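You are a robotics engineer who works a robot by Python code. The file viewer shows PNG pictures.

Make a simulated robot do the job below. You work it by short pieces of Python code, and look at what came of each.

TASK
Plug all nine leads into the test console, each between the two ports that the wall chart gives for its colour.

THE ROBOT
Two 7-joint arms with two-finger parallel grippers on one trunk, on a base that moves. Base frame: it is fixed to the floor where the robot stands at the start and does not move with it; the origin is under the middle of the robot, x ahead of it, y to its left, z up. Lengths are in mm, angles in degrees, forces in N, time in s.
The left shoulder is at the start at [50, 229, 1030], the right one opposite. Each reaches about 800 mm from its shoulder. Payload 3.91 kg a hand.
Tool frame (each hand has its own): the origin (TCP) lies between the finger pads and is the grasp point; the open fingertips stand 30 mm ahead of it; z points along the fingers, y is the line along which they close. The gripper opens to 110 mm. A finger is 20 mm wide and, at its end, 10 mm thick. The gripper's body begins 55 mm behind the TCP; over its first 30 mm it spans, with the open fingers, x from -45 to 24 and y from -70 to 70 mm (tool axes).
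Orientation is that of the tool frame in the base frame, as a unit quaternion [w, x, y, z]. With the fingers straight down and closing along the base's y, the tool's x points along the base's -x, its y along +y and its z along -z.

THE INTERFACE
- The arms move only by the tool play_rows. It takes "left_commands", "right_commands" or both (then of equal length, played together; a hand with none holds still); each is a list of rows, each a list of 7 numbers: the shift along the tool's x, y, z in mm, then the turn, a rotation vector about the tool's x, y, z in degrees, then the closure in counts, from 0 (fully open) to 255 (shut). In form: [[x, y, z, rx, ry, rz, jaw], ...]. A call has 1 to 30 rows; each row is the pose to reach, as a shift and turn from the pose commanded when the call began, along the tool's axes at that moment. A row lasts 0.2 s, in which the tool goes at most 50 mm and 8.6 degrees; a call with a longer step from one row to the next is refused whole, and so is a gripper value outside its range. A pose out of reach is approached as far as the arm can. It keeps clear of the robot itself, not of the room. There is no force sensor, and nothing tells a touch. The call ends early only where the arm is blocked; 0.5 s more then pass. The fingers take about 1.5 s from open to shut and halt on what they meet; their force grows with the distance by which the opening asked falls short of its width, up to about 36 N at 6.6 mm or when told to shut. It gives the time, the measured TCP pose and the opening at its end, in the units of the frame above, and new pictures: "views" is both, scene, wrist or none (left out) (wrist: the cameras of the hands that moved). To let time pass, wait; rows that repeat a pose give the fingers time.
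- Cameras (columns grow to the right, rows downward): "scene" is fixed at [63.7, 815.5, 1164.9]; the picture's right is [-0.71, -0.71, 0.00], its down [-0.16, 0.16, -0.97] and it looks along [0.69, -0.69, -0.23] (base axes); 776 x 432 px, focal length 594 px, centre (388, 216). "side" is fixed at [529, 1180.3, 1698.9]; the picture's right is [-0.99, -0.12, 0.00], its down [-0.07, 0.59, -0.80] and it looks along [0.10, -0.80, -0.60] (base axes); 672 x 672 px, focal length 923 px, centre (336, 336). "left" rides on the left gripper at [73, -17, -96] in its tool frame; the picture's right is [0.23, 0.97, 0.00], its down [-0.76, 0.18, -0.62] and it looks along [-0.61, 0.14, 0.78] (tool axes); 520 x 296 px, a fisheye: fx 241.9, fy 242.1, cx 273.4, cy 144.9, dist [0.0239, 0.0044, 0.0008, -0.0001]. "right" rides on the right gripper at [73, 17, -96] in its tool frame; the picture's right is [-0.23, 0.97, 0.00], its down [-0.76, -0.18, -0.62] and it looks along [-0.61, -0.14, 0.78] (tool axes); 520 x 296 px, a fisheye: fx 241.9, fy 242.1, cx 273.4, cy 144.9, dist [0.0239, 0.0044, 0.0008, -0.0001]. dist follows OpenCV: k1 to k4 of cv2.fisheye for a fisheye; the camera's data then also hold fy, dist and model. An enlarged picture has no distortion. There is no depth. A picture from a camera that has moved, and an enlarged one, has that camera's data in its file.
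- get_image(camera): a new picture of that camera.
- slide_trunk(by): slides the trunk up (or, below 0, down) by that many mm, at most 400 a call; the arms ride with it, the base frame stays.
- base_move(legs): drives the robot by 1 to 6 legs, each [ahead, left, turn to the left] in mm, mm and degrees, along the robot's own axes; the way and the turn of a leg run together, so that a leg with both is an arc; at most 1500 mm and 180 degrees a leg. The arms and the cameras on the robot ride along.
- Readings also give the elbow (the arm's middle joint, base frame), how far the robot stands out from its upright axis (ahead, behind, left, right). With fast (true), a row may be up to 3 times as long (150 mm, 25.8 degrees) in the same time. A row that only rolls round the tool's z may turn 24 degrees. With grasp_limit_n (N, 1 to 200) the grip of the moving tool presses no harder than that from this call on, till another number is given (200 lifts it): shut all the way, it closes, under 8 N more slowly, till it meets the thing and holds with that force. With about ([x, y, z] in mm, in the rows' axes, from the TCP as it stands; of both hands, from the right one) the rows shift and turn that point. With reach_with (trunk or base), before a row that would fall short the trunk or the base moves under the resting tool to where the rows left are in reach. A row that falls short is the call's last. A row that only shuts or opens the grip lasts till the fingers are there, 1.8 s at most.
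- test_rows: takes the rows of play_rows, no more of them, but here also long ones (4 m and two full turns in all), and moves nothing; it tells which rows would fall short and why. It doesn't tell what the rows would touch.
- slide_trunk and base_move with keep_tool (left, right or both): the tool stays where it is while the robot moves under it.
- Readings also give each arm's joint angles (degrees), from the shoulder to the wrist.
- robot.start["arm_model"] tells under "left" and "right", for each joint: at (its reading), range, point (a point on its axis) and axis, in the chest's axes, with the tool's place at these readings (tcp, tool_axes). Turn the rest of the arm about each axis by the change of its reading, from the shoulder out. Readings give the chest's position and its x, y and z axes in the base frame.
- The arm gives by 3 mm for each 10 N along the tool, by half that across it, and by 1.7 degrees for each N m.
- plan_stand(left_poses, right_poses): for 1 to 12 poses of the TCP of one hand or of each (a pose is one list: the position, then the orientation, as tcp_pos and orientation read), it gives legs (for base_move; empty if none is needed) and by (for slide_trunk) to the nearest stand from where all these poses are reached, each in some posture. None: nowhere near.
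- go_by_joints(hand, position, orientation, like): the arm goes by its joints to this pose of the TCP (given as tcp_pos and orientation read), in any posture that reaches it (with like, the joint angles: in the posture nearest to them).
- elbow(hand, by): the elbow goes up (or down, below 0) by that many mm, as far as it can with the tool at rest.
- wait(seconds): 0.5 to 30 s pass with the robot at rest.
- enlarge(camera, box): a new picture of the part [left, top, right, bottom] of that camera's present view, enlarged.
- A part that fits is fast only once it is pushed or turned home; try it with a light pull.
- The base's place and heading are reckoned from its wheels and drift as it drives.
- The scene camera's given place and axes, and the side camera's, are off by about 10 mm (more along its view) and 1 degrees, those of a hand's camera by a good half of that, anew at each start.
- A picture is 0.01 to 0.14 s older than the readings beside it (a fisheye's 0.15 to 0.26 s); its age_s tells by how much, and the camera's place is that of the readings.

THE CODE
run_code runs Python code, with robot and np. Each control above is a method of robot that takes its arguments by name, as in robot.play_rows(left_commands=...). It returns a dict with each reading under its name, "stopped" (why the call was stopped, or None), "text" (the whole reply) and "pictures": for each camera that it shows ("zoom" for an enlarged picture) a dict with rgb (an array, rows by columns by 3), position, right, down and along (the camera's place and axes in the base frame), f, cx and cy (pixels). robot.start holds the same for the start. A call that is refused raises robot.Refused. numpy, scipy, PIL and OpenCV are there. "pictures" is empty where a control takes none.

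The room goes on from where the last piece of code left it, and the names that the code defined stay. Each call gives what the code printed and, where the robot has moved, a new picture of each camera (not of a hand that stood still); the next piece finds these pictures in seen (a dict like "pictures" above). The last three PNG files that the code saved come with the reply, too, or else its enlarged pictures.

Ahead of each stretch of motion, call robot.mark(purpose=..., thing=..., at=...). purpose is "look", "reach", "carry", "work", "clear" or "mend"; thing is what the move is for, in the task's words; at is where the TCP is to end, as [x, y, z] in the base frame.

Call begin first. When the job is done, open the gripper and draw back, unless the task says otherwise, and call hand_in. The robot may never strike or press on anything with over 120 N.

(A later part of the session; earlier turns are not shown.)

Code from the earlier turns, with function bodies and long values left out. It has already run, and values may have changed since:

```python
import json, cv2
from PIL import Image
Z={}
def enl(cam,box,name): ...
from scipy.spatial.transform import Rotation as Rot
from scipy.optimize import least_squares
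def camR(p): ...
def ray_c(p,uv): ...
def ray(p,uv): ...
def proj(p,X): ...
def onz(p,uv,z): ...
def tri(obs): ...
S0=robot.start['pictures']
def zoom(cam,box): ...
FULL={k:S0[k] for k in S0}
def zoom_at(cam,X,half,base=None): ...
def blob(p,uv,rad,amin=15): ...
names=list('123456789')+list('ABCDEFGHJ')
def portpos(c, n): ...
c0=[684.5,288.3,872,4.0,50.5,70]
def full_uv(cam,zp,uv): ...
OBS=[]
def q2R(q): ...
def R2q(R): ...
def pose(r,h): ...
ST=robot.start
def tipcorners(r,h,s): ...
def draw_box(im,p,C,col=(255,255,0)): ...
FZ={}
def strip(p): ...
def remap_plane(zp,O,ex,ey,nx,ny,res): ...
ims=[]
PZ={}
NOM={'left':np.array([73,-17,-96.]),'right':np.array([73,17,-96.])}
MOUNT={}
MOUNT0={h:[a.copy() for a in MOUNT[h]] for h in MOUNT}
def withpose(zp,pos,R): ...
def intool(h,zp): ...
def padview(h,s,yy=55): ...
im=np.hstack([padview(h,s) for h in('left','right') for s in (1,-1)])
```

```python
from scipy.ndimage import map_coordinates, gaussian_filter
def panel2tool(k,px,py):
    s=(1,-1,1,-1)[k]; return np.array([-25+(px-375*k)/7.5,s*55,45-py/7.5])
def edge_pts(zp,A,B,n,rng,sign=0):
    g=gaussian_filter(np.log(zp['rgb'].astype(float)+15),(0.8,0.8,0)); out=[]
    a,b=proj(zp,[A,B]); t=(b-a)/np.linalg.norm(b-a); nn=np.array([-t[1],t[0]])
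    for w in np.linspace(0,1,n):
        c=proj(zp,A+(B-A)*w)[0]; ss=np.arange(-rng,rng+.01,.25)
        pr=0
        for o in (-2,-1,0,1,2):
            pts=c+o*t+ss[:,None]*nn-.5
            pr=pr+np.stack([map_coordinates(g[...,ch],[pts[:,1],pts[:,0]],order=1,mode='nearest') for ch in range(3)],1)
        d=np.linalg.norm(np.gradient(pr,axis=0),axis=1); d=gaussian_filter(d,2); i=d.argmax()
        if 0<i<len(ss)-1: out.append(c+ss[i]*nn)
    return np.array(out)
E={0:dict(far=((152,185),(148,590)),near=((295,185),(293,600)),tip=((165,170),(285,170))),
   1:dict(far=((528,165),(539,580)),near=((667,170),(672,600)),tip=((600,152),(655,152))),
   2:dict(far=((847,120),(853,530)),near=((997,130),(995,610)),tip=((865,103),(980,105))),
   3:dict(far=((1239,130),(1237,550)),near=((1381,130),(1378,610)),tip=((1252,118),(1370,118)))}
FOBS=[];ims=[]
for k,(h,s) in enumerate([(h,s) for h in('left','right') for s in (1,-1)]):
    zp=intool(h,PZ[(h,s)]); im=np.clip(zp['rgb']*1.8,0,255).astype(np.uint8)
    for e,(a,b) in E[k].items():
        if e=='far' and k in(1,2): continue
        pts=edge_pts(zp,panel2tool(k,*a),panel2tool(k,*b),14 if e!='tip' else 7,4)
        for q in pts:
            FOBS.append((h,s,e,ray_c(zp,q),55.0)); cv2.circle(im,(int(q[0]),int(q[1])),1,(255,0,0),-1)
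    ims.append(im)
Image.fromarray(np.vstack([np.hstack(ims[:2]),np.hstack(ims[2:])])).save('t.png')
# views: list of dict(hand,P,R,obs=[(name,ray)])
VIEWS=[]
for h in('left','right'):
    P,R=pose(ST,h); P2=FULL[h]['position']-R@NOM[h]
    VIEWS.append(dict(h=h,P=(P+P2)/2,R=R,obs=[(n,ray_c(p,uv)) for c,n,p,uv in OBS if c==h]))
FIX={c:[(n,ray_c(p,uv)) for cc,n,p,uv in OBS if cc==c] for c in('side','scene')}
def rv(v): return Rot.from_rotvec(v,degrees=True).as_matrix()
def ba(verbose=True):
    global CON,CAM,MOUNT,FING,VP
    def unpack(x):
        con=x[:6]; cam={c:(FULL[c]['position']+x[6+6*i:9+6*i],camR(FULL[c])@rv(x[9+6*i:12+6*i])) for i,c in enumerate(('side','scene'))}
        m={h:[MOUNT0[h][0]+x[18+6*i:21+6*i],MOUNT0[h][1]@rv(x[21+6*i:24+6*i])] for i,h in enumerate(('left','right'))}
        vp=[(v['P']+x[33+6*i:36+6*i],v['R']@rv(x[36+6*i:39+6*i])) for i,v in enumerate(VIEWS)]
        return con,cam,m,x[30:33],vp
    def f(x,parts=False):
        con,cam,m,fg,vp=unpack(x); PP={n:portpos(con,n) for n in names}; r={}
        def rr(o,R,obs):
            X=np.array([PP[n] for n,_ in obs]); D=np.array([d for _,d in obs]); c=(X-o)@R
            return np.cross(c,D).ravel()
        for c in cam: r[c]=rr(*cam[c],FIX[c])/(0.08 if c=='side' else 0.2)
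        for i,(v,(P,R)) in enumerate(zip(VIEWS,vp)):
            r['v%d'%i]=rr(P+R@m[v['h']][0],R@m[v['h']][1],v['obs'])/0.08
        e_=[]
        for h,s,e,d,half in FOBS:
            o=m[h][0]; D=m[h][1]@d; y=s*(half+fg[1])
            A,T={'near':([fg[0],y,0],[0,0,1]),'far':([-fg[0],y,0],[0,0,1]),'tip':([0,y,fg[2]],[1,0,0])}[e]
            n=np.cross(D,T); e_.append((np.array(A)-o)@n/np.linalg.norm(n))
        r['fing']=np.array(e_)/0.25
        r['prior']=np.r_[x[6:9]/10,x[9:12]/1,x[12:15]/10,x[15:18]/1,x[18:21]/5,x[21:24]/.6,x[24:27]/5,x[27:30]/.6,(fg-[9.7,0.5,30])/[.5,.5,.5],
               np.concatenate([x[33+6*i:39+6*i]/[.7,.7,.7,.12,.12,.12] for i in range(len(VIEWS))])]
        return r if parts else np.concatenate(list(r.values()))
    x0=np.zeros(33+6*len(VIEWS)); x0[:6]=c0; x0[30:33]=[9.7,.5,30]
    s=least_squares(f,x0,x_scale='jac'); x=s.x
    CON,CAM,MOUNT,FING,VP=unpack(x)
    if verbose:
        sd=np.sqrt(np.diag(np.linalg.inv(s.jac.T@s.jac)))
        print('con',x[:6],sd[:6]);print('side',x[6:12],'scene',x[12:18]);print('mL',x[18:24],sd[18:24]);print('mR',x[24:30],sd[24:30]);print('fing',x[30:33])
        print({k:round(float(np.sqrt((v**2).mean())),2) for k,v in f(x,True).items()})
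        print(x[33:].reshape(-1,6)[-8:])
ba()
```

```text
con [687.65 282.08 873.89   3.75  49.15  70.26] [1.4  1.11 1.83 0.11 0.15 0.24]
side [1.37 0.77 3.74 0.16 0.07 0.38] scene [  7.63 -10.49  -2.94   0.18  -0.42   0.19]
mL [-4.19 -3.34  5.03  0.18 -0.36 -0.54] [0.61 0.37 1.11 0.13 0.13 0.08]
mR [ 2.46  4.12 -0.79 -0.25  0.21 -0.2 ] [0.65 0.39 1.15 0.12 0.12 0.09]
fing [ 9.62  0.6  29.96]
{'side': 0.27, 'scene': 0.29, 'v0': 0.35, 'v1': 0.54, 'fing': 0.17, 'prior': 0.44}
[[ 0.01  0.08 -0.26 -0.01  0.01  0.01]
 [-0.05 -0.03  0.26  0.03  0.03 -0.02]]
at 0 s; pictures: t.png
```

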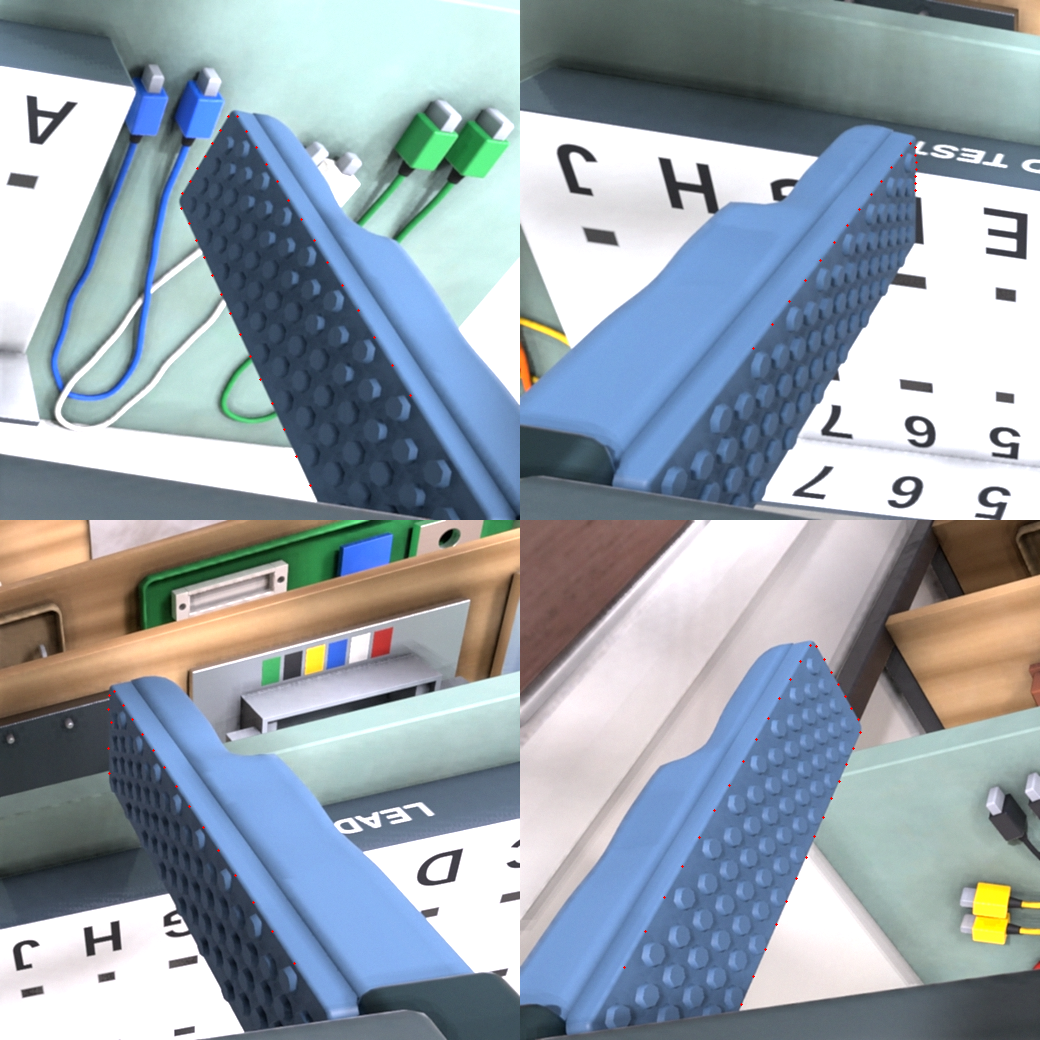

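```python
def fx(cam,zp): return withpose(zp,*CAM[cam])
def hv(i,zp):
    P,R=VP[i]; m=MOUNT[VIEWS[i]['h']]; return withpose(zp,P+R@m[0],R@m[1])
sc1=fx('side',Z['s_cons1']); cc=fx('scene',Z['c_cons']); l0=hv(0,Z['l0_cons']); r0=hv(1,Z['r0_leads']); sd=fx('side',S0['side']); sn=fx('scene',S0['scene'])
th=np.radians(CON[3]); EX=np.array([np.cos(th),np.sin(th),0]); EY=np.array([-np.sin(th),np.cos(th),0]); EZ=np.array([0,0,1.])
def loc(X): X=np.array(X)-CON[:3]; return np.array([X@EX,X@EY,X[2]])
for nm,o in {'topFL':[(sc1,(612,521)),(cc,(279,333)),(l0,(462,203))],'botFL':[(sc1,(613,631)),(cc,(280,425)),(l0,(447,174))],
 'topBL':[(sc1,(44,502)),(cc,(55,260))],'botBL':[(sc1,(57,613)),(cc,(59,342))],'signTLf':[(sc1,(48,389)),(cc,(58,178)),(l0,(405,401))],
 'topFR':[(sd,(180+598/3.36,180+270/3.36)),(cc,(716,156)),(r0,(295,228))],'signTR':[(sd,(180+236/3.36,180+174/3.36)),(cc,(520,61))],
 'tableBR':[(sd,(180+115/3.36,180+24/3.36)),(fx('scene',Z['c_right']),(175,128))],
 'tableFR':[(sd,(386,190)),(sn,(623,226))],
 'chartBL':[(sd,(114,366)),(sn,(248,201))],'chartTL':[(sd,(76,152)),(sn,(238,12))],'chartBR':[(sd,(176,213)),(sn,(408,171))]}.items():
    X,e=tri(o); print(nm,X,loc(X),e)
print('tableBL',onz(sn,(28,348),822), 'wall pts',onz(sd,(50,672),822),onz(sd,(215,187),822),onz(sd,(379,672),822),onz(sd,(386,190),822))
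# orthophoto from side camera
def ortho(cam,x0,x1,y0,y1,z,res=0.5,half=112):
    nx=int((y1-y0)/res); ny=int((x1-x0)/res); out=np.zeros((ny,nx,3),np.uint8)
    b=fx(cam,FULL[cam]); O=np.array([x1,y1,z]); xx,yy=np.meshgrid((np.arange(nx)+.5)*res,(np.arange(ny)+.5)*res)
    X=O+xx.reshape(-1,1)*np.array([0,-1.,0])+yy.reshape(-1,1)*np.array([-1.,0,0]); uv=proj(b,X).reshape(ny,nx,2)
    for u in range(0,672,2*half):
        for v in range(0,672,2*half):
            m=(uv[...,0]>=u)&(uv[...,0]<u+2*half)&(uv[...,1]>=v)&(uv[...,1]<v+2*half)
            if m.any():
                zp=fx(cam,zoom(cam,[u,v,u+2*half,v+2*half])); w=(proj(zp,X)-.5).reshape(ny,nx,2).astype(np.float32)
                out[m]=cv2.remap(zp['rgb'],w[...,0],w[...,1],cv2.INTER_CUBIC,borderMode=cv2.BORDER_REPLICATE)[m]
    for x in range(int(np.ceil(x0/50)*50),int(x1),50):
        r=int((x1-x)/res); cv2.line(out,(0,r),(8,r),(255,255,0),1); cv2.putText(out,str(x),(10,r+4),0,.4,(255,255,0),1)
    for y in range(int(np.ceil(y0/50)*50),int(y1),50):
        c=int((y1-y)/res); cv2.line(out,(c,0),(c,8),(255,255,0),1); cv2.putText(out,str(y),(c-12,20),0,.4,(255,255,0),1)
        for x in range(int(np.ceil(x0/50)*50),int(x1),50): cv2.circle(out,(c,int((x1-x)/res)),1,(255,255,0),-1)
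    return out
Image.fromarray(ortho('side',560,980,-480,700,826,0.75)).save('t.png')
```

```text
topFL [626.29 315.2  871.96] [-59.06  37.06  -1.93] [0.5, 0.4, 0.4]
botFL [626.68 315.12 820.79] [-58.68  36.95 -53.1 ] [0.3, 0.4, 0.5]
topBL [814.01 327.39 870.98] [129.05  36.95  -2.91] [0.3, 0.3]
botBL [814.67 326.85 818.47] [129.67  36.37 -55.42] [0.7, 0.7]
signTLf [807.4  327.95 923.31] [122.49  37.95  49.42] [0.9, 1.0, 0.8]
topFR [ 656.64 -151.73  872.25] [ -59.28 -430.86   -1.64] [0.1, 2.2, 2.3]
signTR [ 837.5  -139.18  923.42] [ 122.01 -430.16   49.53] [0.2, 0.2]
tableBR [ 988.92 -494.39  816.63] [ 249.89 -794.5   -57.26] [1.0, 1.0]
tableFR [ 634.23 -511.29  821.99] [-105.13 -788.19  -51.9 ] [1.4, 1.4]
chartBL [932.08 284.06 959.56] [244.04 -14.    85.67] [1.4, 1.4]
chartTL [ 929.27  283.85 1261.2 ] [241.22 -14.02 387.31] [0.8, 0.8]
chartBR [ 958.3  -132.05  957.73] [ 243.01 -430.93   83.84] [1.9, 1.9]
tableBL [903.11 638.8  822.  ] wall pts [909.82 638.5  822.  ] [ 984.77 -483.11  822.  ] [558.05 597.31 822.  ] [ 634.84 -508.78  822.  ]
at 0 s; pictures: t.png
```

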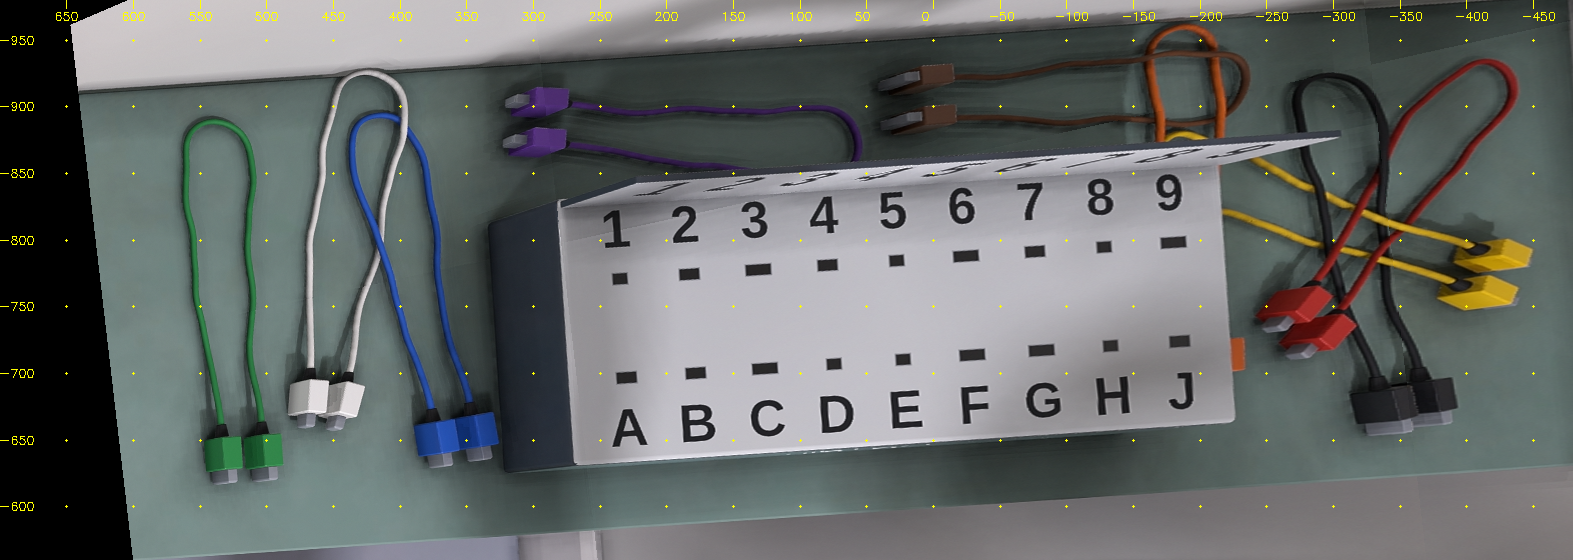

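```python
X=np.array([640,520,831.])
a=zoom_at('side',X,56,fx('side',FULL['side'])); b=zoom_at('scene',X,50,fx('scene',FULL['scene']))
Ga,Gb=fx('side',a),fx('scene',b)
Image.fromarray(a['rgb']).save('a.png'); Image.fromarray(b['rgb']).save('b.png')
```

```text
at 0 s; pictures: a.png, b.png
```

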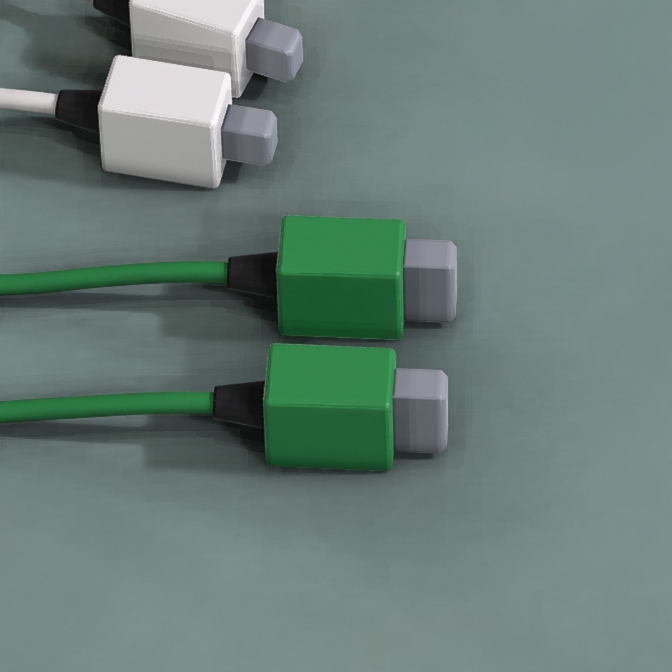

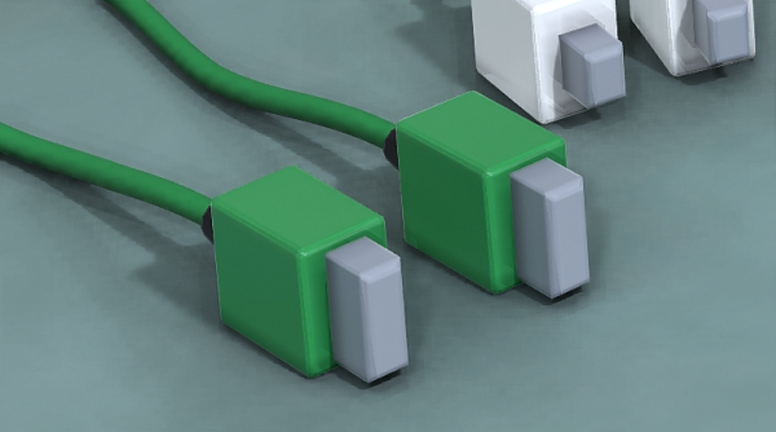

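```python
for nm,(u,v) in {'top rear far':((270,343),(295,164)),'top front far':((397,347),(387,217)),'top front near':((392,406),(305,256)),'top rear near':((262,402),(210,202)),
  'bot rear near':((266,468),(220,324)),'bot front near':((394,473),(311,380)),
  'nose top far':((448,370),(401,256)),'nose top near':((446,401),(363,277)),'nose bot near':((447,454),(368,385)),'nose root top near':((393,398),(327,251))}.items():
    X,e=tri([(Ga,u),(Gb,v)]); print(nm,X,e)
print(onz(Ga,(214,404),830),onz(Ga,(264,404),830), 'cable w',np.linalg.norm(onz(Ga,(150,394),828)-onz(Ga,(150,416),828))*0.8)
# port sizes from the side camera
for n in '123':
    X=portpos(CON,n); zp=fx('side',zoom_at('side',X,56,sd))
    im=remap_plane(zp,X+EX*10+EY*15,-EY,-EX,600,400,0.05); g=im.mean(2)
    row=g[180:220].mean(0); col=g[:,260:340].mean(1)
    def wid(a,f):
        t=a.min()+f*(a.max()-a.min()); i=np.where(a<t)[0]; return (i[-1]-i[0]+1)*.05
    print(n,[wid(row,f) for f in(.25,.5,.8)],[wid(col,f) for f in(.25,.5,.8)])
Image.fromarray(im).save('t.png')
```

```text
top rear far [651.32 528.15 837.89] [0.2, 0.2]
top front far [627.31 526.62 838.23] [0.1, 0.1]
top front near [626.57 539.55 837.62] [0.0, 0.0]
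top rear near [650.89 541.35 837.3 ] [0.0, 0.0]
bot rear near [650.57 541.76 818.23] [0.1, 0.1]
bot front near [626.3  540.44 818.85] [0.2, 0.2]
nose top far [617.17 530.12 837.51] [0.1, 0.1]
nose top near [616.76 536.32 836.77] [0.3, 0.3]
nose bot near [616.7  536.64 820.67] [0.0, 0.0]
nose root top near [626.72 536.56 836.75] [0.5, 0.5]
[660.85 537.39 830.  ] [651.47 536.3  830.  ] cable w 3.991481151596826
1 [np.float64(10.15), np.float64(10.600000000000001), np.float64(11.9)] [np.float64(7.45), np.float64(7.75), np.float64(9.1)]
2 [np.float64(13.75), np.float64(14.05), np.float64(15.3)] [np.float64(7.6000000000000005), np.float64(7.800000000000001), np.float64(9.1)]
3 [np.float64(17.6), np.float64(17.900000000000002), np.float64(19.200000000000003)] [np.float64(7.3500000000000005), np.float64(7.65), np.float64(8.9)]
at 0 s; pictures: t.png
```

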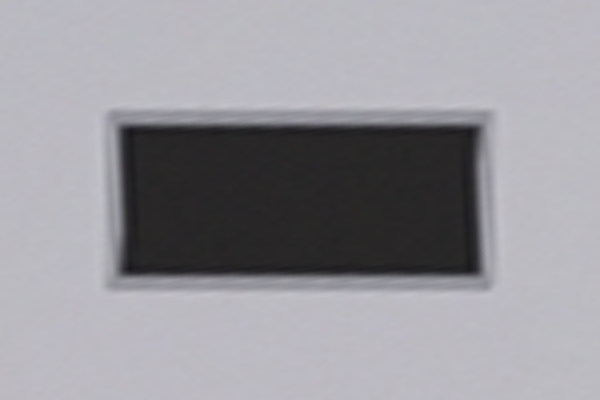

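```python
enl('side',[90,480,210,600],'a'); enl('side',[215,185,327,297],'b'); enl('side',[180,225,260,305],'c')
```

```text
at 0 s; pictures: a.png, b.png, c.png
```

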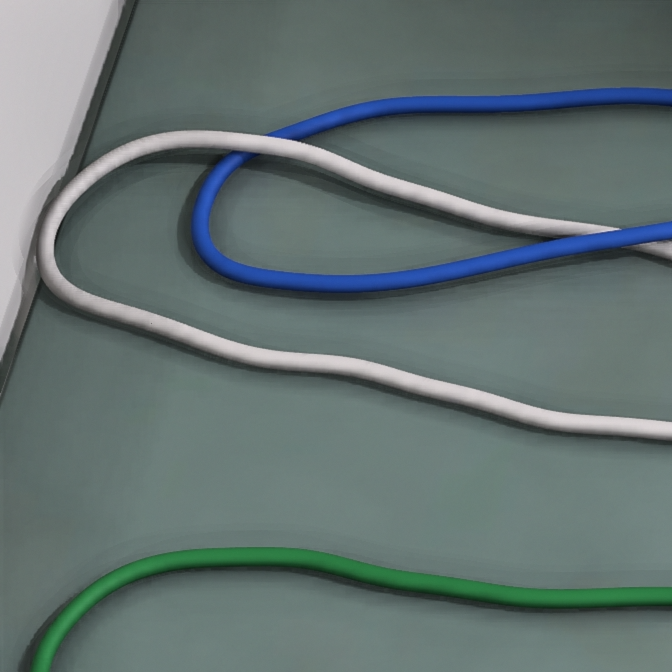

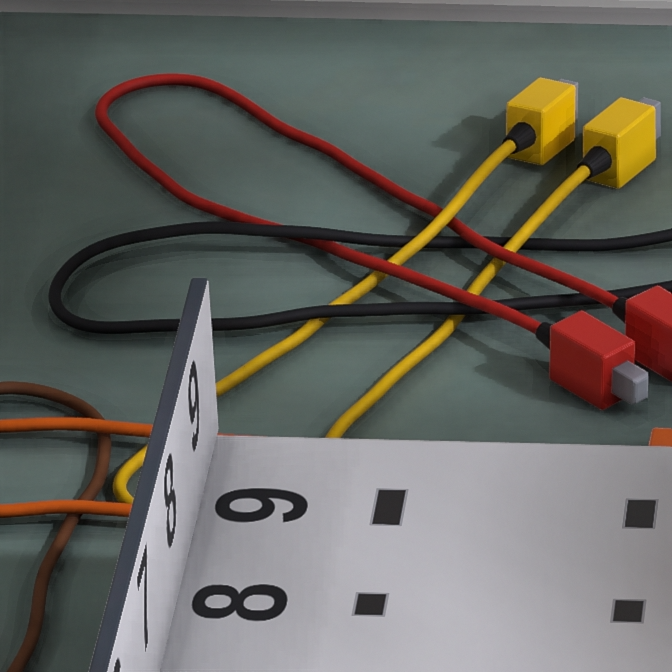

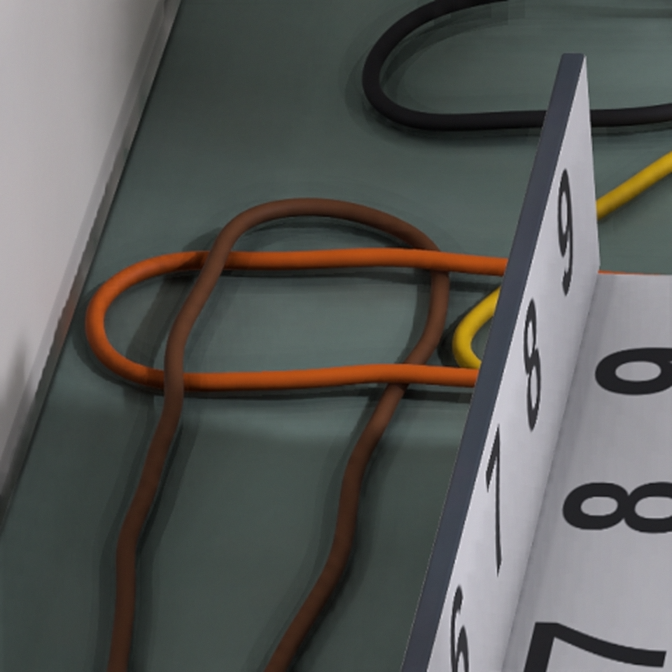

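```python
A=enl('left',[130,0,330,80],'a'); B=enl('left',[340,0,490,130],'b'); C=enl('right',[150,0,400,90],'c')
for p in (A,B,C): print(strip(p))
```

```text
{'position': array([ 448.3,  146.2, 1229.4]), 'right': array([-0.23,  0.97,  0.  ]), 'down': array([0.76, 0.18, 0.62]), 'along': array([ 0.61,  0.14, -0.78]), 'f': 503.3, 'cx': 384.6, 'cy': 523.7, 'age_s': 0.203}
{'position': array([ 448.3,  146.2, 1229.4]), 'right': array([-0.23,  0.97,  0.  ]), 'down': array([0.76, 0.18, 0.62]), 'along': array([ 0.61,  0.14, -0.78]), 'f': 453.9, 'cx': -128.2, 'cy': 490.7, 'age_s': 0.203}
{'position': array([ 300.1, -169. , 1259.4]), 'right': array([ 0.23,  0.97, -0.  ]), 'down': array([ 0.76, -0.18,  0.62]), 'along': array([ 0.61, -0.14, -0.78]), 'f': 403.8, 'cx': 255.8, 'cy': 457.4, 'age_s': 0.193}
at 0 s; pictures: a.png, b.png, c.png
```

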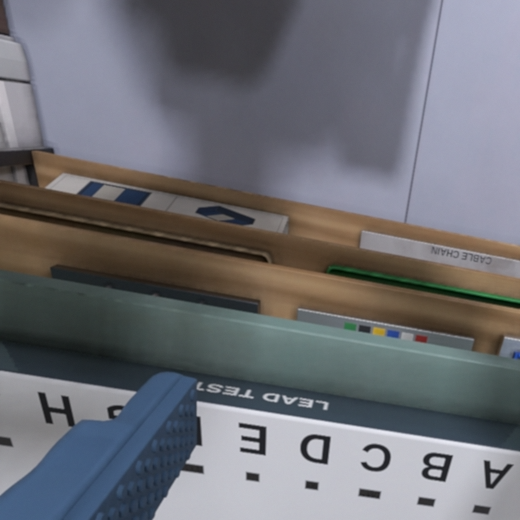

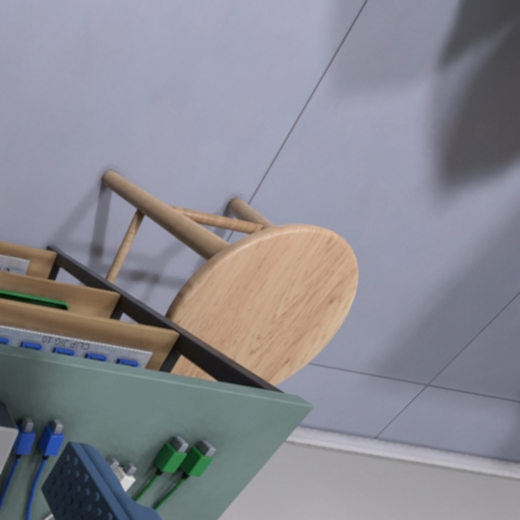

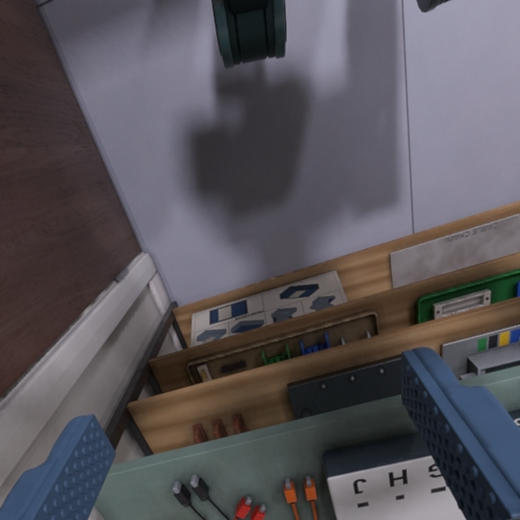

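```python
l0r=hv(0,Z['l0_right'])
print('right knee centre',tri([(sd,(608,497)),(l0r,(390,68))]))
print('knee front',onz(sd,(582,490),500),onz(sd,(592,600),500))
cg=fx('scene',Z['c_grip']); sg=fx('side',Z['s_grip']); sgr=fx('side',Z['s_gripR'])
def boxpts(P,R,x0,x1,y0,y1,z0,z1):
    return np.array([P+R@np.array([x,y,z]) for z in (z1,z0) for x,y in ((x1,y0),(x1,y1),(x0,y1),(x0,y0))])
P,R=VP[0]; ims=[]
for zp,(P,R) in ((cg,VP[0]),(sg,VP[0]),(sgr,VP[1])):
    im=zp['rgb'].copy()
    for b in [(-23,23,-55,55,-78,-55),(-10,10,55,65,3,30),(-10,10,-65,-55,3,30),(-45,-23,-25,25,-125,-80)]:
        draw_box(im,zp,boxpts(P,R,*b))
    c=proj(zp,P+R@MOUNT['right'][0])[0]; cv2.circle(im,(int(c[0]),int(c[1])),3,(255,0,0),-1)
    ims.append(im)
for n,i in zip('abc',ims): Image.fromarray(i).save(n+'.png')
print('stool leg',onz(hv(0,B),(108,178),0),onz(hv(0,B),(233,205),0),'table FL',onz(hv(0,B),(311,406),818))
print('door base',onz(hv(1,C),(45,5),0),onz(hv(1,C),(147,250),0),onz(hv(1,C),(172,298),0))
```

```text
right knee centre (array([166.52, -84.41, 430.27]), [8.3, 8.3])
knee front [238.55 -23.21 500.  ] [245.07 217.18 500.  ]
stool leg [411.17 661.07   0.  ] [391.16 965.46   0.  ] table FL [559.37 610.19 818.  ]
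door base [  -4.09 -553.41    0.  ] [ 483.26 -524.75    0.  ] [ 624.43 -501.76    0.  ]
at 0 s; pictures: a.png, b.png, c.png
```

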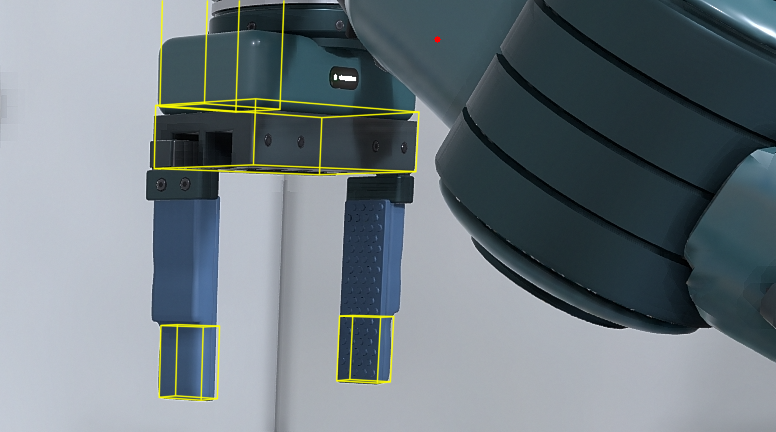

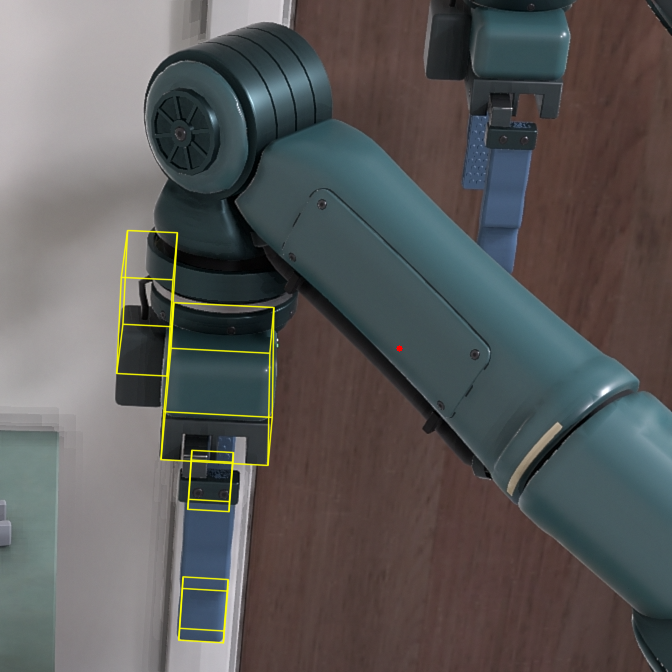

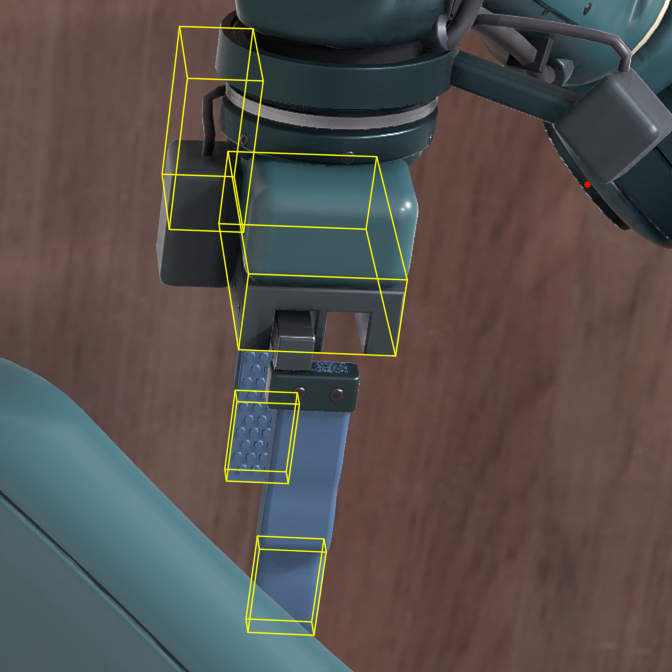

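```python
AM=ST['arm_model']
def rod(a,t):
    K=np.array([[0,-a[2],a[1]],[a[2],0,-a[0]],[-a[1],a[0],0]]); return np.eye(3)+np.sin(t)*K+(1-np.cos(t))*K@K
ARM={}
for h in AM:
    m=AM[h]; ax=np.array(m['axis']); ax/=np.linalg.norm(ax,axis=1)[:,None]
    U,_,Vt=np.linalg.svd(np.array(m['tool_axes']).T)
    ARM[h]=dict(q0=np.array(m['at']),ax=ax,pt=np.array(m['point']),tcp=np.array(m['tcp']),R=U@Vt,lim=np.array(m['range']))
def fk(h,q,jac=False):
    a=ARM[h]; R=np.eye(3); t=np.zeros(3); pts=[];axs=[]
    for i in range(7):
        pts.append(R@a['pt'][i]+t); axs.append(R@a['ax'][i])
        Ri=rod(a['ax'][i],np.radians(q[i]-a['q0'][i])); t=t+R@(a['pt'][i]-Ri@a['pt'][i]); R=R@Ri
    P=R@a['tcp']+t; Rt=R@a['R']; pts=np.array(pts); axs=np.array(axs)
    if jac: return P,Rt,pts,np.vstack([np.cross(axs,P-pts).T,axs.T*200])
    return P,Rt,pts
def logR(R): return Rot.from_matrix(R).as_rotvec()
def ik(h,P,R,q,it=60,center=0.0):
    q=np.array(q,float); lim=ARM[h]['lim']; mid=lim.mean(1); hw=(lim[:,1]-lim[:,0])/2
    for k in range(it):
        p,r,pts,J=fk(h,q,True); e=np.r_[P-p,logR(R@r.T)*200]; n=np.linalg.norm(e)
        if n<0.05 and (center==0 or k>it*.6): break
        if n>80: e=e*80/n
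        act=np.ones(7)
        for _ in range(3):
            Ja=J*act; Ji=Ja.T@np.linalg.inv(Ja@Ja.T+100*np.eye(6)); dq=Ji@e
            if center and k<it*.6:
                u=(q-mid)/hw; dq=dq-center*(np.eye(7)-Ji@Ja)@(act*u**7)
            qn=q+np.degrees(dq); bad=((qn<lim[:,0])&(q<=lim[:,0]+1e-6))|((qn>lim[:,1])&(q>=lim[:,1]-1e-6))
            if not bad.any(): break
            act[bad]=0
        q=np.clip(qn,lim[:,0],lim[:,1])
    p,r,pts=fk(h,q); return q,np.linalg.norm(np.r_[P-p,logR(R@r.T)*200])
# plug model: frame a (nose), t (thin), u (wide); origin at the body's centre
BL,BT,BW=24.2,13.6,20.0
NW={'L':17.0,'M':13.2,'S':9.6}; NT=6.8; NL=10.0
SIZE=dict(black='L',blue='M',brown='L',green='L',orange='M',purple='S',red='S',white='S',yellow='M')
CHART=dict(black='6C',blue='2A',brown='9G',green='3F',orange='7J',purple='8E',red='1D',white='5H',yellow='4B')
ZT=818.3
def Rz(d): return rv([0,0,d])
def plug_boxes(col):
    w=NW[SIZE[col]]/2
    return [(-BL/2,BL/2,-BT/2,BT/2,-BW/2,BW/2),(BL/2,BL/2+NL,-NT/2,NT/2,-w,w)]
def draw_plug(im,zp,col,P,R,c=(255,255,0)):
    for b in plug_boxes(col): draw_box(im,zp,boxpts(P,R,*b),c)
# top-face centres picked in the side picture (full-view px) and headings
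G0={'green1':((314,609),183),'green2':((315,587.5),183),'white1':((285,559),174+8),'white2':((290.5,543),195),'blue1':((320.5,503),185),'blue2':((319.5,486),185),
 'purple1':((151,443),94),'purple2':((170,445),94),'brown1':((187,321),94),'brown2':((203.5,322),94),
 'yellow1':((305.3,201.5),255),'yellow2':((318.5,204.7),255),'red1':((326,236),150),'red2':((313.5,240.5),150),'black1':((355.5,217),187),'black2':((357.5,225),187)}
PL={k:[onz(sd,uv,ZT+BW)-[0,0,BW/2],Rz(a)] for k,(uv,a) in G0.items()}
for k,uv in (('orange1',(246,252)),('orange2',(273,248))): PL[k]=[onz(r0,uv,ZT+BW)-[0,0,BW/2],Rz(184)]
for k in PL: print(k,PL[k][0],loc(PL[k][0]))
```

```text
green1 [636.7  536.98 828.3 ] [-34.19 257.68 -45.59]
green2 [639.67 507.41 828.3 ] [-33.16 227.98 -45.59]
white1 [680.76 470.34 828.3 ] [  5.42 188.3  -45.59]
white2 [678.16 445.36 828.3 ] [  1.2  163.55 -45.59]
blue1 [650.81 376.46 828.3 ] [-30.59  96.58 -45.59]
blue2 [656.03 347.21 828.3 ] [-27.3   67.06 -45.59]
purple1 [894.97 293.52 828.3 ] [207.62  -2.14 -45.59]
purple2 [868.17 294.41 828.3 ] [180.94   0.5  -45.59]
brown1 [917.16   8.37 828.3 ] [ 211.13 -288.12  -45.59]
brown2 [890.06   8.08 828.3 ] [ 184.07 -286.65  -45.59]
yellow1 [ 786.43 -411.91  828.3 ] [  53.23 -698.96  -45.59]
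yellow2 [ 758.95 -401.83  828.3 ] [  26.46 -687.11  -45.59]
red1 [ 729.04 -284.26  828.3 ] [   4.3  -567.84  -45.59]
red2 [ 749.7  -265.61  828.3 ] [  26.14 -550.58  -45.59]
black1 [ 682.28 -361.28  828.3 ] [ -47.39 -641.64  -45.59]
black2 [ 675.41 -331.25  828.3 ] [ -52.28 -611.22  -45.59]
orange1 [ 707.66 -206.6   828.3 ] [ -11.96 -488.95  -45.59]
orange2 [ 708.14 -177.43  828.3 ] [  -9.58 -459.87  -45.59]
at 0 s; pictures: none, as the robot has not moved
```

```python
import itertools
def hit_box(o,X,P,R,b,eps=0.3):
    # is the segment o->X cut by box b (P,R)?
    o=(o-P)@R; D=(X-P)@R-o; lo=np.array(b[0::2])+eps; hi=np.array(b[1::2])-eps
    with np.errstate(all='ignore'):
        t1=(lo-o)/D; t2=(hi-o)/D
    tn=np.minimum(t1,t2).max(1); tf=np.maximum(t1,t2).min(1)
    return (tn<tf)&(tn<1-1.0/np.linalg.norm(D,axis=1))&(tf>0)
RC=Rz(CON[3])
def con_occ(): return [(CON[:3],Rz(CON[3]),(-60,130,-431,38,-56,0)),(CON[:3],Rz(CON[3]),(122,129,-431,38,0,50))]
def hand_occ(P,R,op):
    o=op/2; L=[]
    for s in (1,-1):
        y=sorted([s*(o-.3),s*(o+10.5)]); L.append((P,R,(-10.6,10.6,y[0],y[1],2,30.8)))
        y=sorted([s*(o-.3),s*(o+15)]); L.append((P,R,(-12,12,y[0],y[1],-55,4)))
    return L+[(P,R,(-24,24,-56,56,-108,-54)),(P,R,(-46,-23,-26,26,-106,-65)),(P,R,(-40,40,-40,40,-230,-105))]
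RAD=(1.0,0.9)
def model_pts(col,P,R,o,step=1.6,crease=True):
    out=[]; bx=plug_boxes(col); ol=(o-P)@R
    for bi,b in enumerate(bx):
        r=RAD[bi]; lo=np.array(b[0::2]); hi=np.array(b[1::2])
        for ax in range(3):
            i,j=[k for k in range(3) if k!=ax]
            for si in(0,1):
                for sj in(0,1):
                    if bi==1 and i==0 and si==0: continue
                    n1=np.zeros(3);n1[i]=2*si-1;n2=np.zeros(3);n2[j]=2*sj-1
                    e=np.zeros(3); e[i]=(hi if si else lo)[i]; e[j]=(hi if sj else lo)[j]; e=e-r*(n1+n2); e[ax]=(lo[ax]+hi[ax])/2
                    v=ol-e; v/=np.linalg.norm(v); f1,f2=n1@v>0,n2@v>0
                    T=np.zeros(3);T[ax]=1
                    if not(f1 or f2) or abs(v[ax])>.96: continue
                    if f1 and f2:
                        if not crease or min(n1@v,n2@v)<.25: continue
                        m=(n1+n2)/2**.5; w=.35
                    else:
                        m=np.cross(v,T); m/=np.linalg.norm(m); m*=np.sign(m@(n1+n2)); w=1.
                    Lh=(hi[ax]-lo[ax])/2-1.4
                    for s in np.linspace(-Lh,Lh,max(3,int(2*Lh/step)+1)): out.append(np.r_[e+r*m+T*s,T,w,bi])
    M=np.array(out); X=P+M[:,:3]@R.T; vis=np.ones(len(M),bool)
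    for bi,b in enumerate(bx+[(-BL/2-10,-BL/2,-4.3,4.3,-4.3,4.3)]): vis&=~(hit_box(o,X,P,R,b,0.0)&(M[:,7]!=bi))
    return M[vis]
def prep(zp):
    if 'g' not in zp: zp['g']=gaussian_filter(np.sqrt(zp['rgb'].astype(float)+8),(0.9,0.9,0))
    return zp['g']
def fit_plug(col,P,R,views,free=None,prior=None,rngs=(3,2,1.2,.7,.5),ret=False):
    # views: list of (picture, occluders); parameters: shift along plug axes (mm), turn about plug axes (deg)
    P0,R0=np.array(P,float),np.array(R); x=np.zeros(6); sig=np.array(prior if prior is not None else [5,5,5,10,10,10],float)
    pose_=lambda x:(P0+R0@x[:3],R0@rv(x[3:]))
    for rg in rngs:
        P,R=pose_(x); D=[]
        for zp,occ in views:
            g=prep(zp); o=zp['position']; M=model_pts(col,P,R,o); X=P+M[:,:3]@R.T; vis=np.ones(len(M),bool)
            for ob in occ: vis&=~hit_box(o,X,*ob,-0.5)
            uv=proj(zp,X); H,W=g.shape[:2]; vis&=(uv[:,0]>4)&(uv[:,0]<W-4)&(uv[:,1]>4)&(uv[:,1]<H-4)
            M,X,uv=M[vis],X[vis],uv[vis]
            if len(M)==0: continue
            t=proj(zp,X+M[:,3:6]@R.T*.1)-uv; t/=np.linalg.norm(t,axis=1)[:,None]; n=np.stack([-t[:,1],t[:,0]],1)
            sc=zp['f']/((P-o)@zp['along']); ss=np.arange(-rg*sc-2,rg*sc+2.01,.5); pr=0
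            for k in(-.4,0,.4):
                q=uv[:,None]+t[:,None]*k*sc+ss[None,:,None]*n[:,None]-.5
                pr=pr+np.stack([map_coordinates(g[...,c],[q[...,1],q[...,0]],order=1,mode='nearest') for c in range(3)],-1)/3
            d=np.linalg.norm(np.gradient(pr,axis=1),axis=2); d=gaussian_filter(d,(0,1.5)); dd=d*np.exp(-.5*(ss/(rg*sc+2))**2); i=dd.argmax(1)
            ok=(i>0)&(i<len(ss)-1); st=d[np.arange(len(i)),i]*max(1,sc/8); w=M[:,6]*np.clip(st/.15,0,1)*ok
            D.append((zp,M[:,:3],uv+ss[i][:,None]*n,n,w,sc))
        def f(x):
            P,R=pose_(x); r=[((proj(zp,P+m@R.T)-q)*n).sum(1)/sc/.25 for zp,m,q,n,w,sc in D]; r=np.concatenate(r); w=np.concatenate([d[4] for d in D])
            c=max(rg/.25*.4,.7); return np.r_[np.sqrt(w)*np.sign(r)*c*np.sqrt(np.log1p((r/c)**2)),x/sig]
        s=least_squares(f,x); x=s.x
    P,R=pose_(x); sdv=np.sqrt(np.diag(np.linalg.inv(s.jac.T@s.jac)))
    return P,R,dict(x=x,sd=sdv,rms=float(np.sqrt((s.fun[:-6]**2).mean())*.25),n=len(s.fun)-6)
def overlay(zp,col,P,R,occ=(),size=300,span=60,gain=1.0):
    im=np.clip(zp['rgb']*gain,0,255).astype(np.uint8); o=zp['position']; sc=zp['f']/((P-o)@zp['along']); c=proj(zp,P+R[:,0]*4)[0]; k=size/(span*sc)
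    A=np.array([[k,0,size/2-k*(c[0]-.5)-.5],[0,k,size/2-k*(c[1]-.5)-.5]]); im=cv2.warpAffine(im,A,(size,size),flags=cv2.INTER_CUBIC)
    M=model_pts(col,P,R,o); X=P+M[:,:3]@R.T; vis=np.ones(len(M),bool)
    for ob in occ: vis&=~hit_box(o,X,*ob,-0.5)
    for q in proj(zp,X[vis]) if vis.any() else []:
        q=(q-c)*k+size/2-.5; cv2.circle(im,(int(q[0]*16),int(q[1]*16)),14,(0,255,255) if col!='blue' else (255,255,0),-1,cv2.LINE_AA,4)
    return im
def sheet(tiles,n,name='t.png'):
    tiles=list(tiles)
    while len(tiles)%n: tiles.append(np.zeros_like(tiles[0]))
    Image.fromarray(np.vstack([np.hstack(tiles[i:i+n]) for i in range(0,len(tiles),n)])).save(name)
def others(k): return [(PL[j][0],PL[j][1],b) for j in PL if j!=k and np.linalg.norm(PL[j][0]-PL[k][0])<90 for b in plug_boxes(j[:-1])]
tiles=[]
for k in PL:
    col=k[:-1]; P,R=PL[k]; V=[]; occ=others(k)+con_occ()
    if col!='orange': V.append((fx('side',zoom_at('side',P,56,sd)),occ))
    if col not in('brown','orange'): V.append((fx('scene',zoom_at('scene',P,56,sn)),occ))
    if col in('orange','red','black','yellow'): V.append((hv(1,zoom_at('right',P,25,hv(1,FULL['right']))),occ+hand_occ(*VP[1],110)))
    if col in('orange','blue','green'): V.append((hv(0,zoom_at('left',P,25,hv(0,FULL['left']))),occ+hand_occ(*VP[0],110)))
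    P,R,inf=fit_plug(col,P,R,V,prior=[5,5,.5,.5,.5,15]); PL[k]=[P,R]
    print(k,P,loc(P),'hd %.1f'%np.degrees(np.arctan2(R[1,0],R[0,0])),'rms %.2f'%inf['rms'],inf['n'])
    tiles+=[overlay(zp,col,P,R,oc,200) for zp,oc in V[:2]]
    if len(V)<2: tiles.append(tiles[-1]*0)
sheet(tiles,8)
```

```text
green1 [639.23 534.08 828.14] [-31.86 254.62 -45.75] hd -176.5 rms 0.14 315
green2 [641.21 504.11 828.07] [-31.84 224.58 -45.82] hd -176.6 rms 0.16 333
white1 [681.03 470.87 828.47] [  5.73 188.81 -45.42] hd 174.8 rms 0.10 207
white2 [679.61 443.46 827.63] [  2.51 161.55 -46.26] hd 177.4 rms 0.14 195
blue1 [651.4  374.75 828.31] [-30.12  94.84 -45.58] hd -170.4 rms 0.14 316
blue2 [656.28 346.08 828.48] [-27.12  65.9  -45.41] hd -169.3 rms 0.13 274
purple1 [893.19 295.52 830.99] [205.97  -0.02 -42.89] hd 85.3 rms 0.14 217
purple2 [867.59 294.74 830.1 ] [180.38   0.87 -43.79] hd 98.5 rms 0.17 163
brown1 [919.26  12.33 828.27] [ 213.49 -284.31  -45.62] hd 94.2 rms 0.13 91
brown2 [889.28  10.32 828.2 ] [ 183.44 -284.35  -45.68] hd 93.7 rms 0.14 91
yellow1 [ 787.45 -413.18  829.08] [  54.17 -700.29  -44.81] hd -109.3 rms 0.17 228
yellow2 [ 759.98 -402.85  828.51] [  27.42 -688.2   -45.38] hd -113.0 rms 0.12 278
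red1 [ 728.91 -282.86  828.94] [   4.26 -566.43  -44.95] hd 139.5 rms 0.14 326
red2 [ 749.59 -264.98  829.17] [  26.07 -549.94  -44.72] hd 142.3 rms 0.13 251
black1 [ 682.13 -363.22  828.36] [ -47.66 -643.56  -45.53] hd -169.9 rms 0.16 253
black2 [ 675.88 -333.26  828.49] [ -51.94 -613.26  -45.4 ] hd -166.7 rms 0.15 312
orange1 [ 712.34 -207.09  828.31] [  -7.32 -489.74  -45.58] hd -179.2 rms 0.14 199
orange2 [ 709.91 -177.41  828.73] [  -7.81 -459.96  -45.16] hd 179.8 rms 0.15 108
at 0 s; pictures: t.png
```

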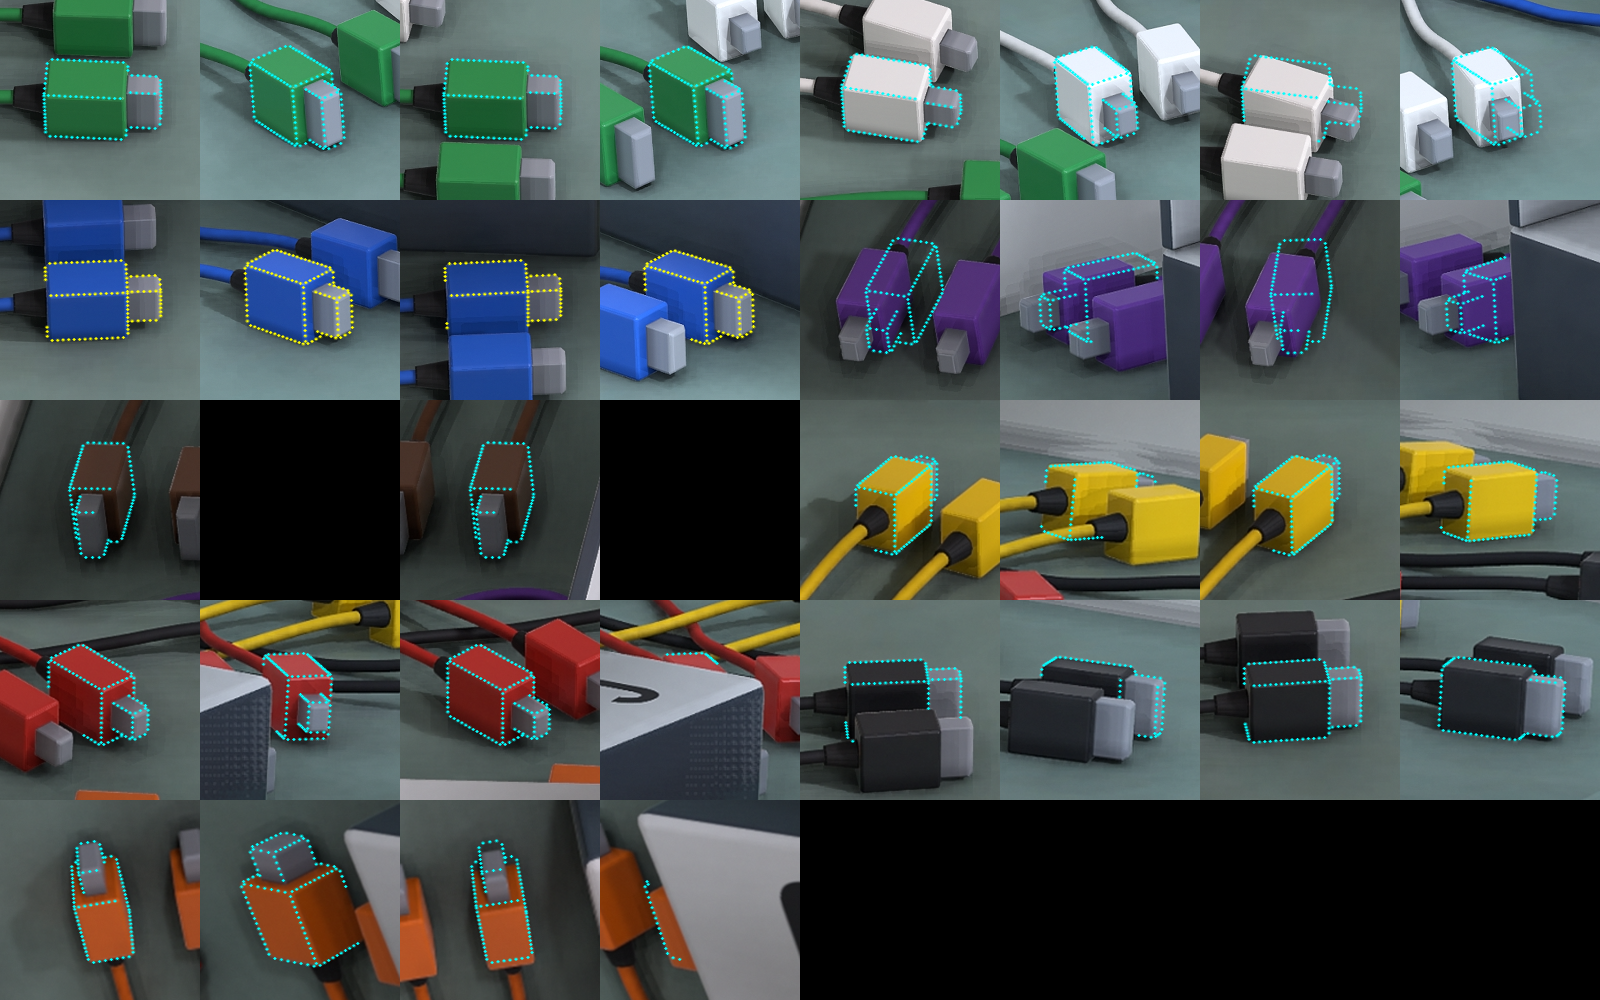

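```python
def grads(zp,sc,blur):
    key=('G',round(blur,2))
    if key not in zp:
        g=np.sqrt(zp['rgb'].astype(np.float32)+8); g=cv2.GaussianBlur(g,(0,0),max(.8,blur*sc))
        zp[key]=(np.gradient(g,axis=1)*sc,np.gradient(g,axis=0)*sc)
    return zp[key]
def score_shift(col,P,R,views,shifts,blur=.4,cap=1.2):
    tot=np.zeros(len(shifts)); cnt=0
    for zp,occ in views:
        o=zp['position']; sc=zp['f']/((P-o)@zp['along']); gx,gy=grads(zp,sc,blur); M=model_pts(col,P,R,o,2.5); X=P+M[:,:3]@R.T; vis=np.ones(len(M),bool)
        for ob in occ: vis&=~hit_box(o,X,*ob,-0.5)
        M,X=M[vis],X[vis]
        if len(M)==0: continue
        uv=proj(zp,X); t=proj(zp,X+M[:,3:6]@R.T*.1)-uv; t/=np.linalg.norm(t,axis=1)[:,None]
        q=proj(zp,(X[None]+shifts[:,None]).reshape(-1,3)).reshape(len(shifts),-1,2); H,W=gx.shape[:2]
        i=np.clip(q[...,1].astype(int),0,H-1); j=np.clip(q[...,0].astype(int),0,W-1)
        a,b=gx[i,j],gy[i,j]; nn=np.linalg.norm(-a*t[None,:,1,None]+b*t[None,:,0,None],axis=2); tt=np.linalg.norm(a*t[None,:,0,None]+b*t[None,:,1,None],axis=2)
        tot+=(np.tanh(np.clip(nn-tt,0,None)/cap)*M[:,6]).sum(1); cnt+=M[:,6].sum()
    return tot/max(cnt,1)
def search_plug(col,P,R,views,rad=8,yaws=range(-24,25,4),step=.8):
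    g=np.arange(-rad,rad+.01,step); sh=np.array([[x,y,0] for x in g for y in g]); best=(-1,)
    for a in yaws:
        Ra=Rz(a)@R; s=score_shift(col,P,Ra,views,sh); i=s.argmax()
        if s[i]>best[0]: best=(s[i],P+sh[i],Ra)
    return best[1],best[2],best[0]
def heading(R): return float(np.degrees(np.arctan2(R[1,0],R[0,0])))
tiles=[]
for k in ['white1','white2','purple1','purple2','yellow1','yellow2','white2']:
    col=k[:-1]; P,R=PL[k]; P=np.r_[P[:2],ZT+10]; R=Rz(heading(R)); occ=others(k)+con_occ()
    V=[(fx('side',zoom_at('side',P,56,sd)),occ),(fx('scene',zoom_at('scene',P,56,sn)),occ)]
    if col=='yellow': V.append((hv(1,zoom_at('right',P,25,hv(1,FULL['right']))),occ+hand_occ(*VP[1],110)))
    P,R,s=search_plug(col,P,R,V)
    P,R,inf=fit_plug(col,P,R,V,prior=[5,5,.5,.5,.5,15],rngs=(1.2,.7,.5)); PL[k]=[P,R]
    print(k,P,loc(P),'hd %.1f'%heading(R),'rms %.2f'%inf['rms'],inf['n'],s)
    tiles+=[overlay(zp,col,P,R,oc,200) for zp,oc in V[:2]]
sheet(tiles,8)
```

```text
white1 [681.04 470.87 828.48] [  5.73 188.81 -45.41] hd 174.7 rms 0.11 207 0.8843172892315383
white2 [678.77 445.76 828.22] [  1.83 163.9  -45.67] hd 165.2 rms 0.12 200 0.8227034471395812
purple1 [902.02 297.64 828.38] [214.93   1.52 -45.51] hd 86.6 rms 0.15 221 0.5711994620671776
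purple2 [871.93 299.55 828.61] [185.03   5.39 -45.28] hd 86.6 rms 0.14 210 0.7668159115001796
yellow1 [ 787.43 -413.1   829.13] [  54.14 -700.22  -44.76] hd -109.1 rms 0.17 226 0.7233604462294612
yellow2 [ 759.91 -402.82  828.57] [  27.36 -688.16  -45.32] hd -113.1 rms 0.12 278 0.9059459402773711
white2 [678.78 445.75 828.22] [  1.84 163.9  -45.67] hd 165.2 rms 0.12 200 0.8381087411278441
at 0 s; pictures: t.png
```

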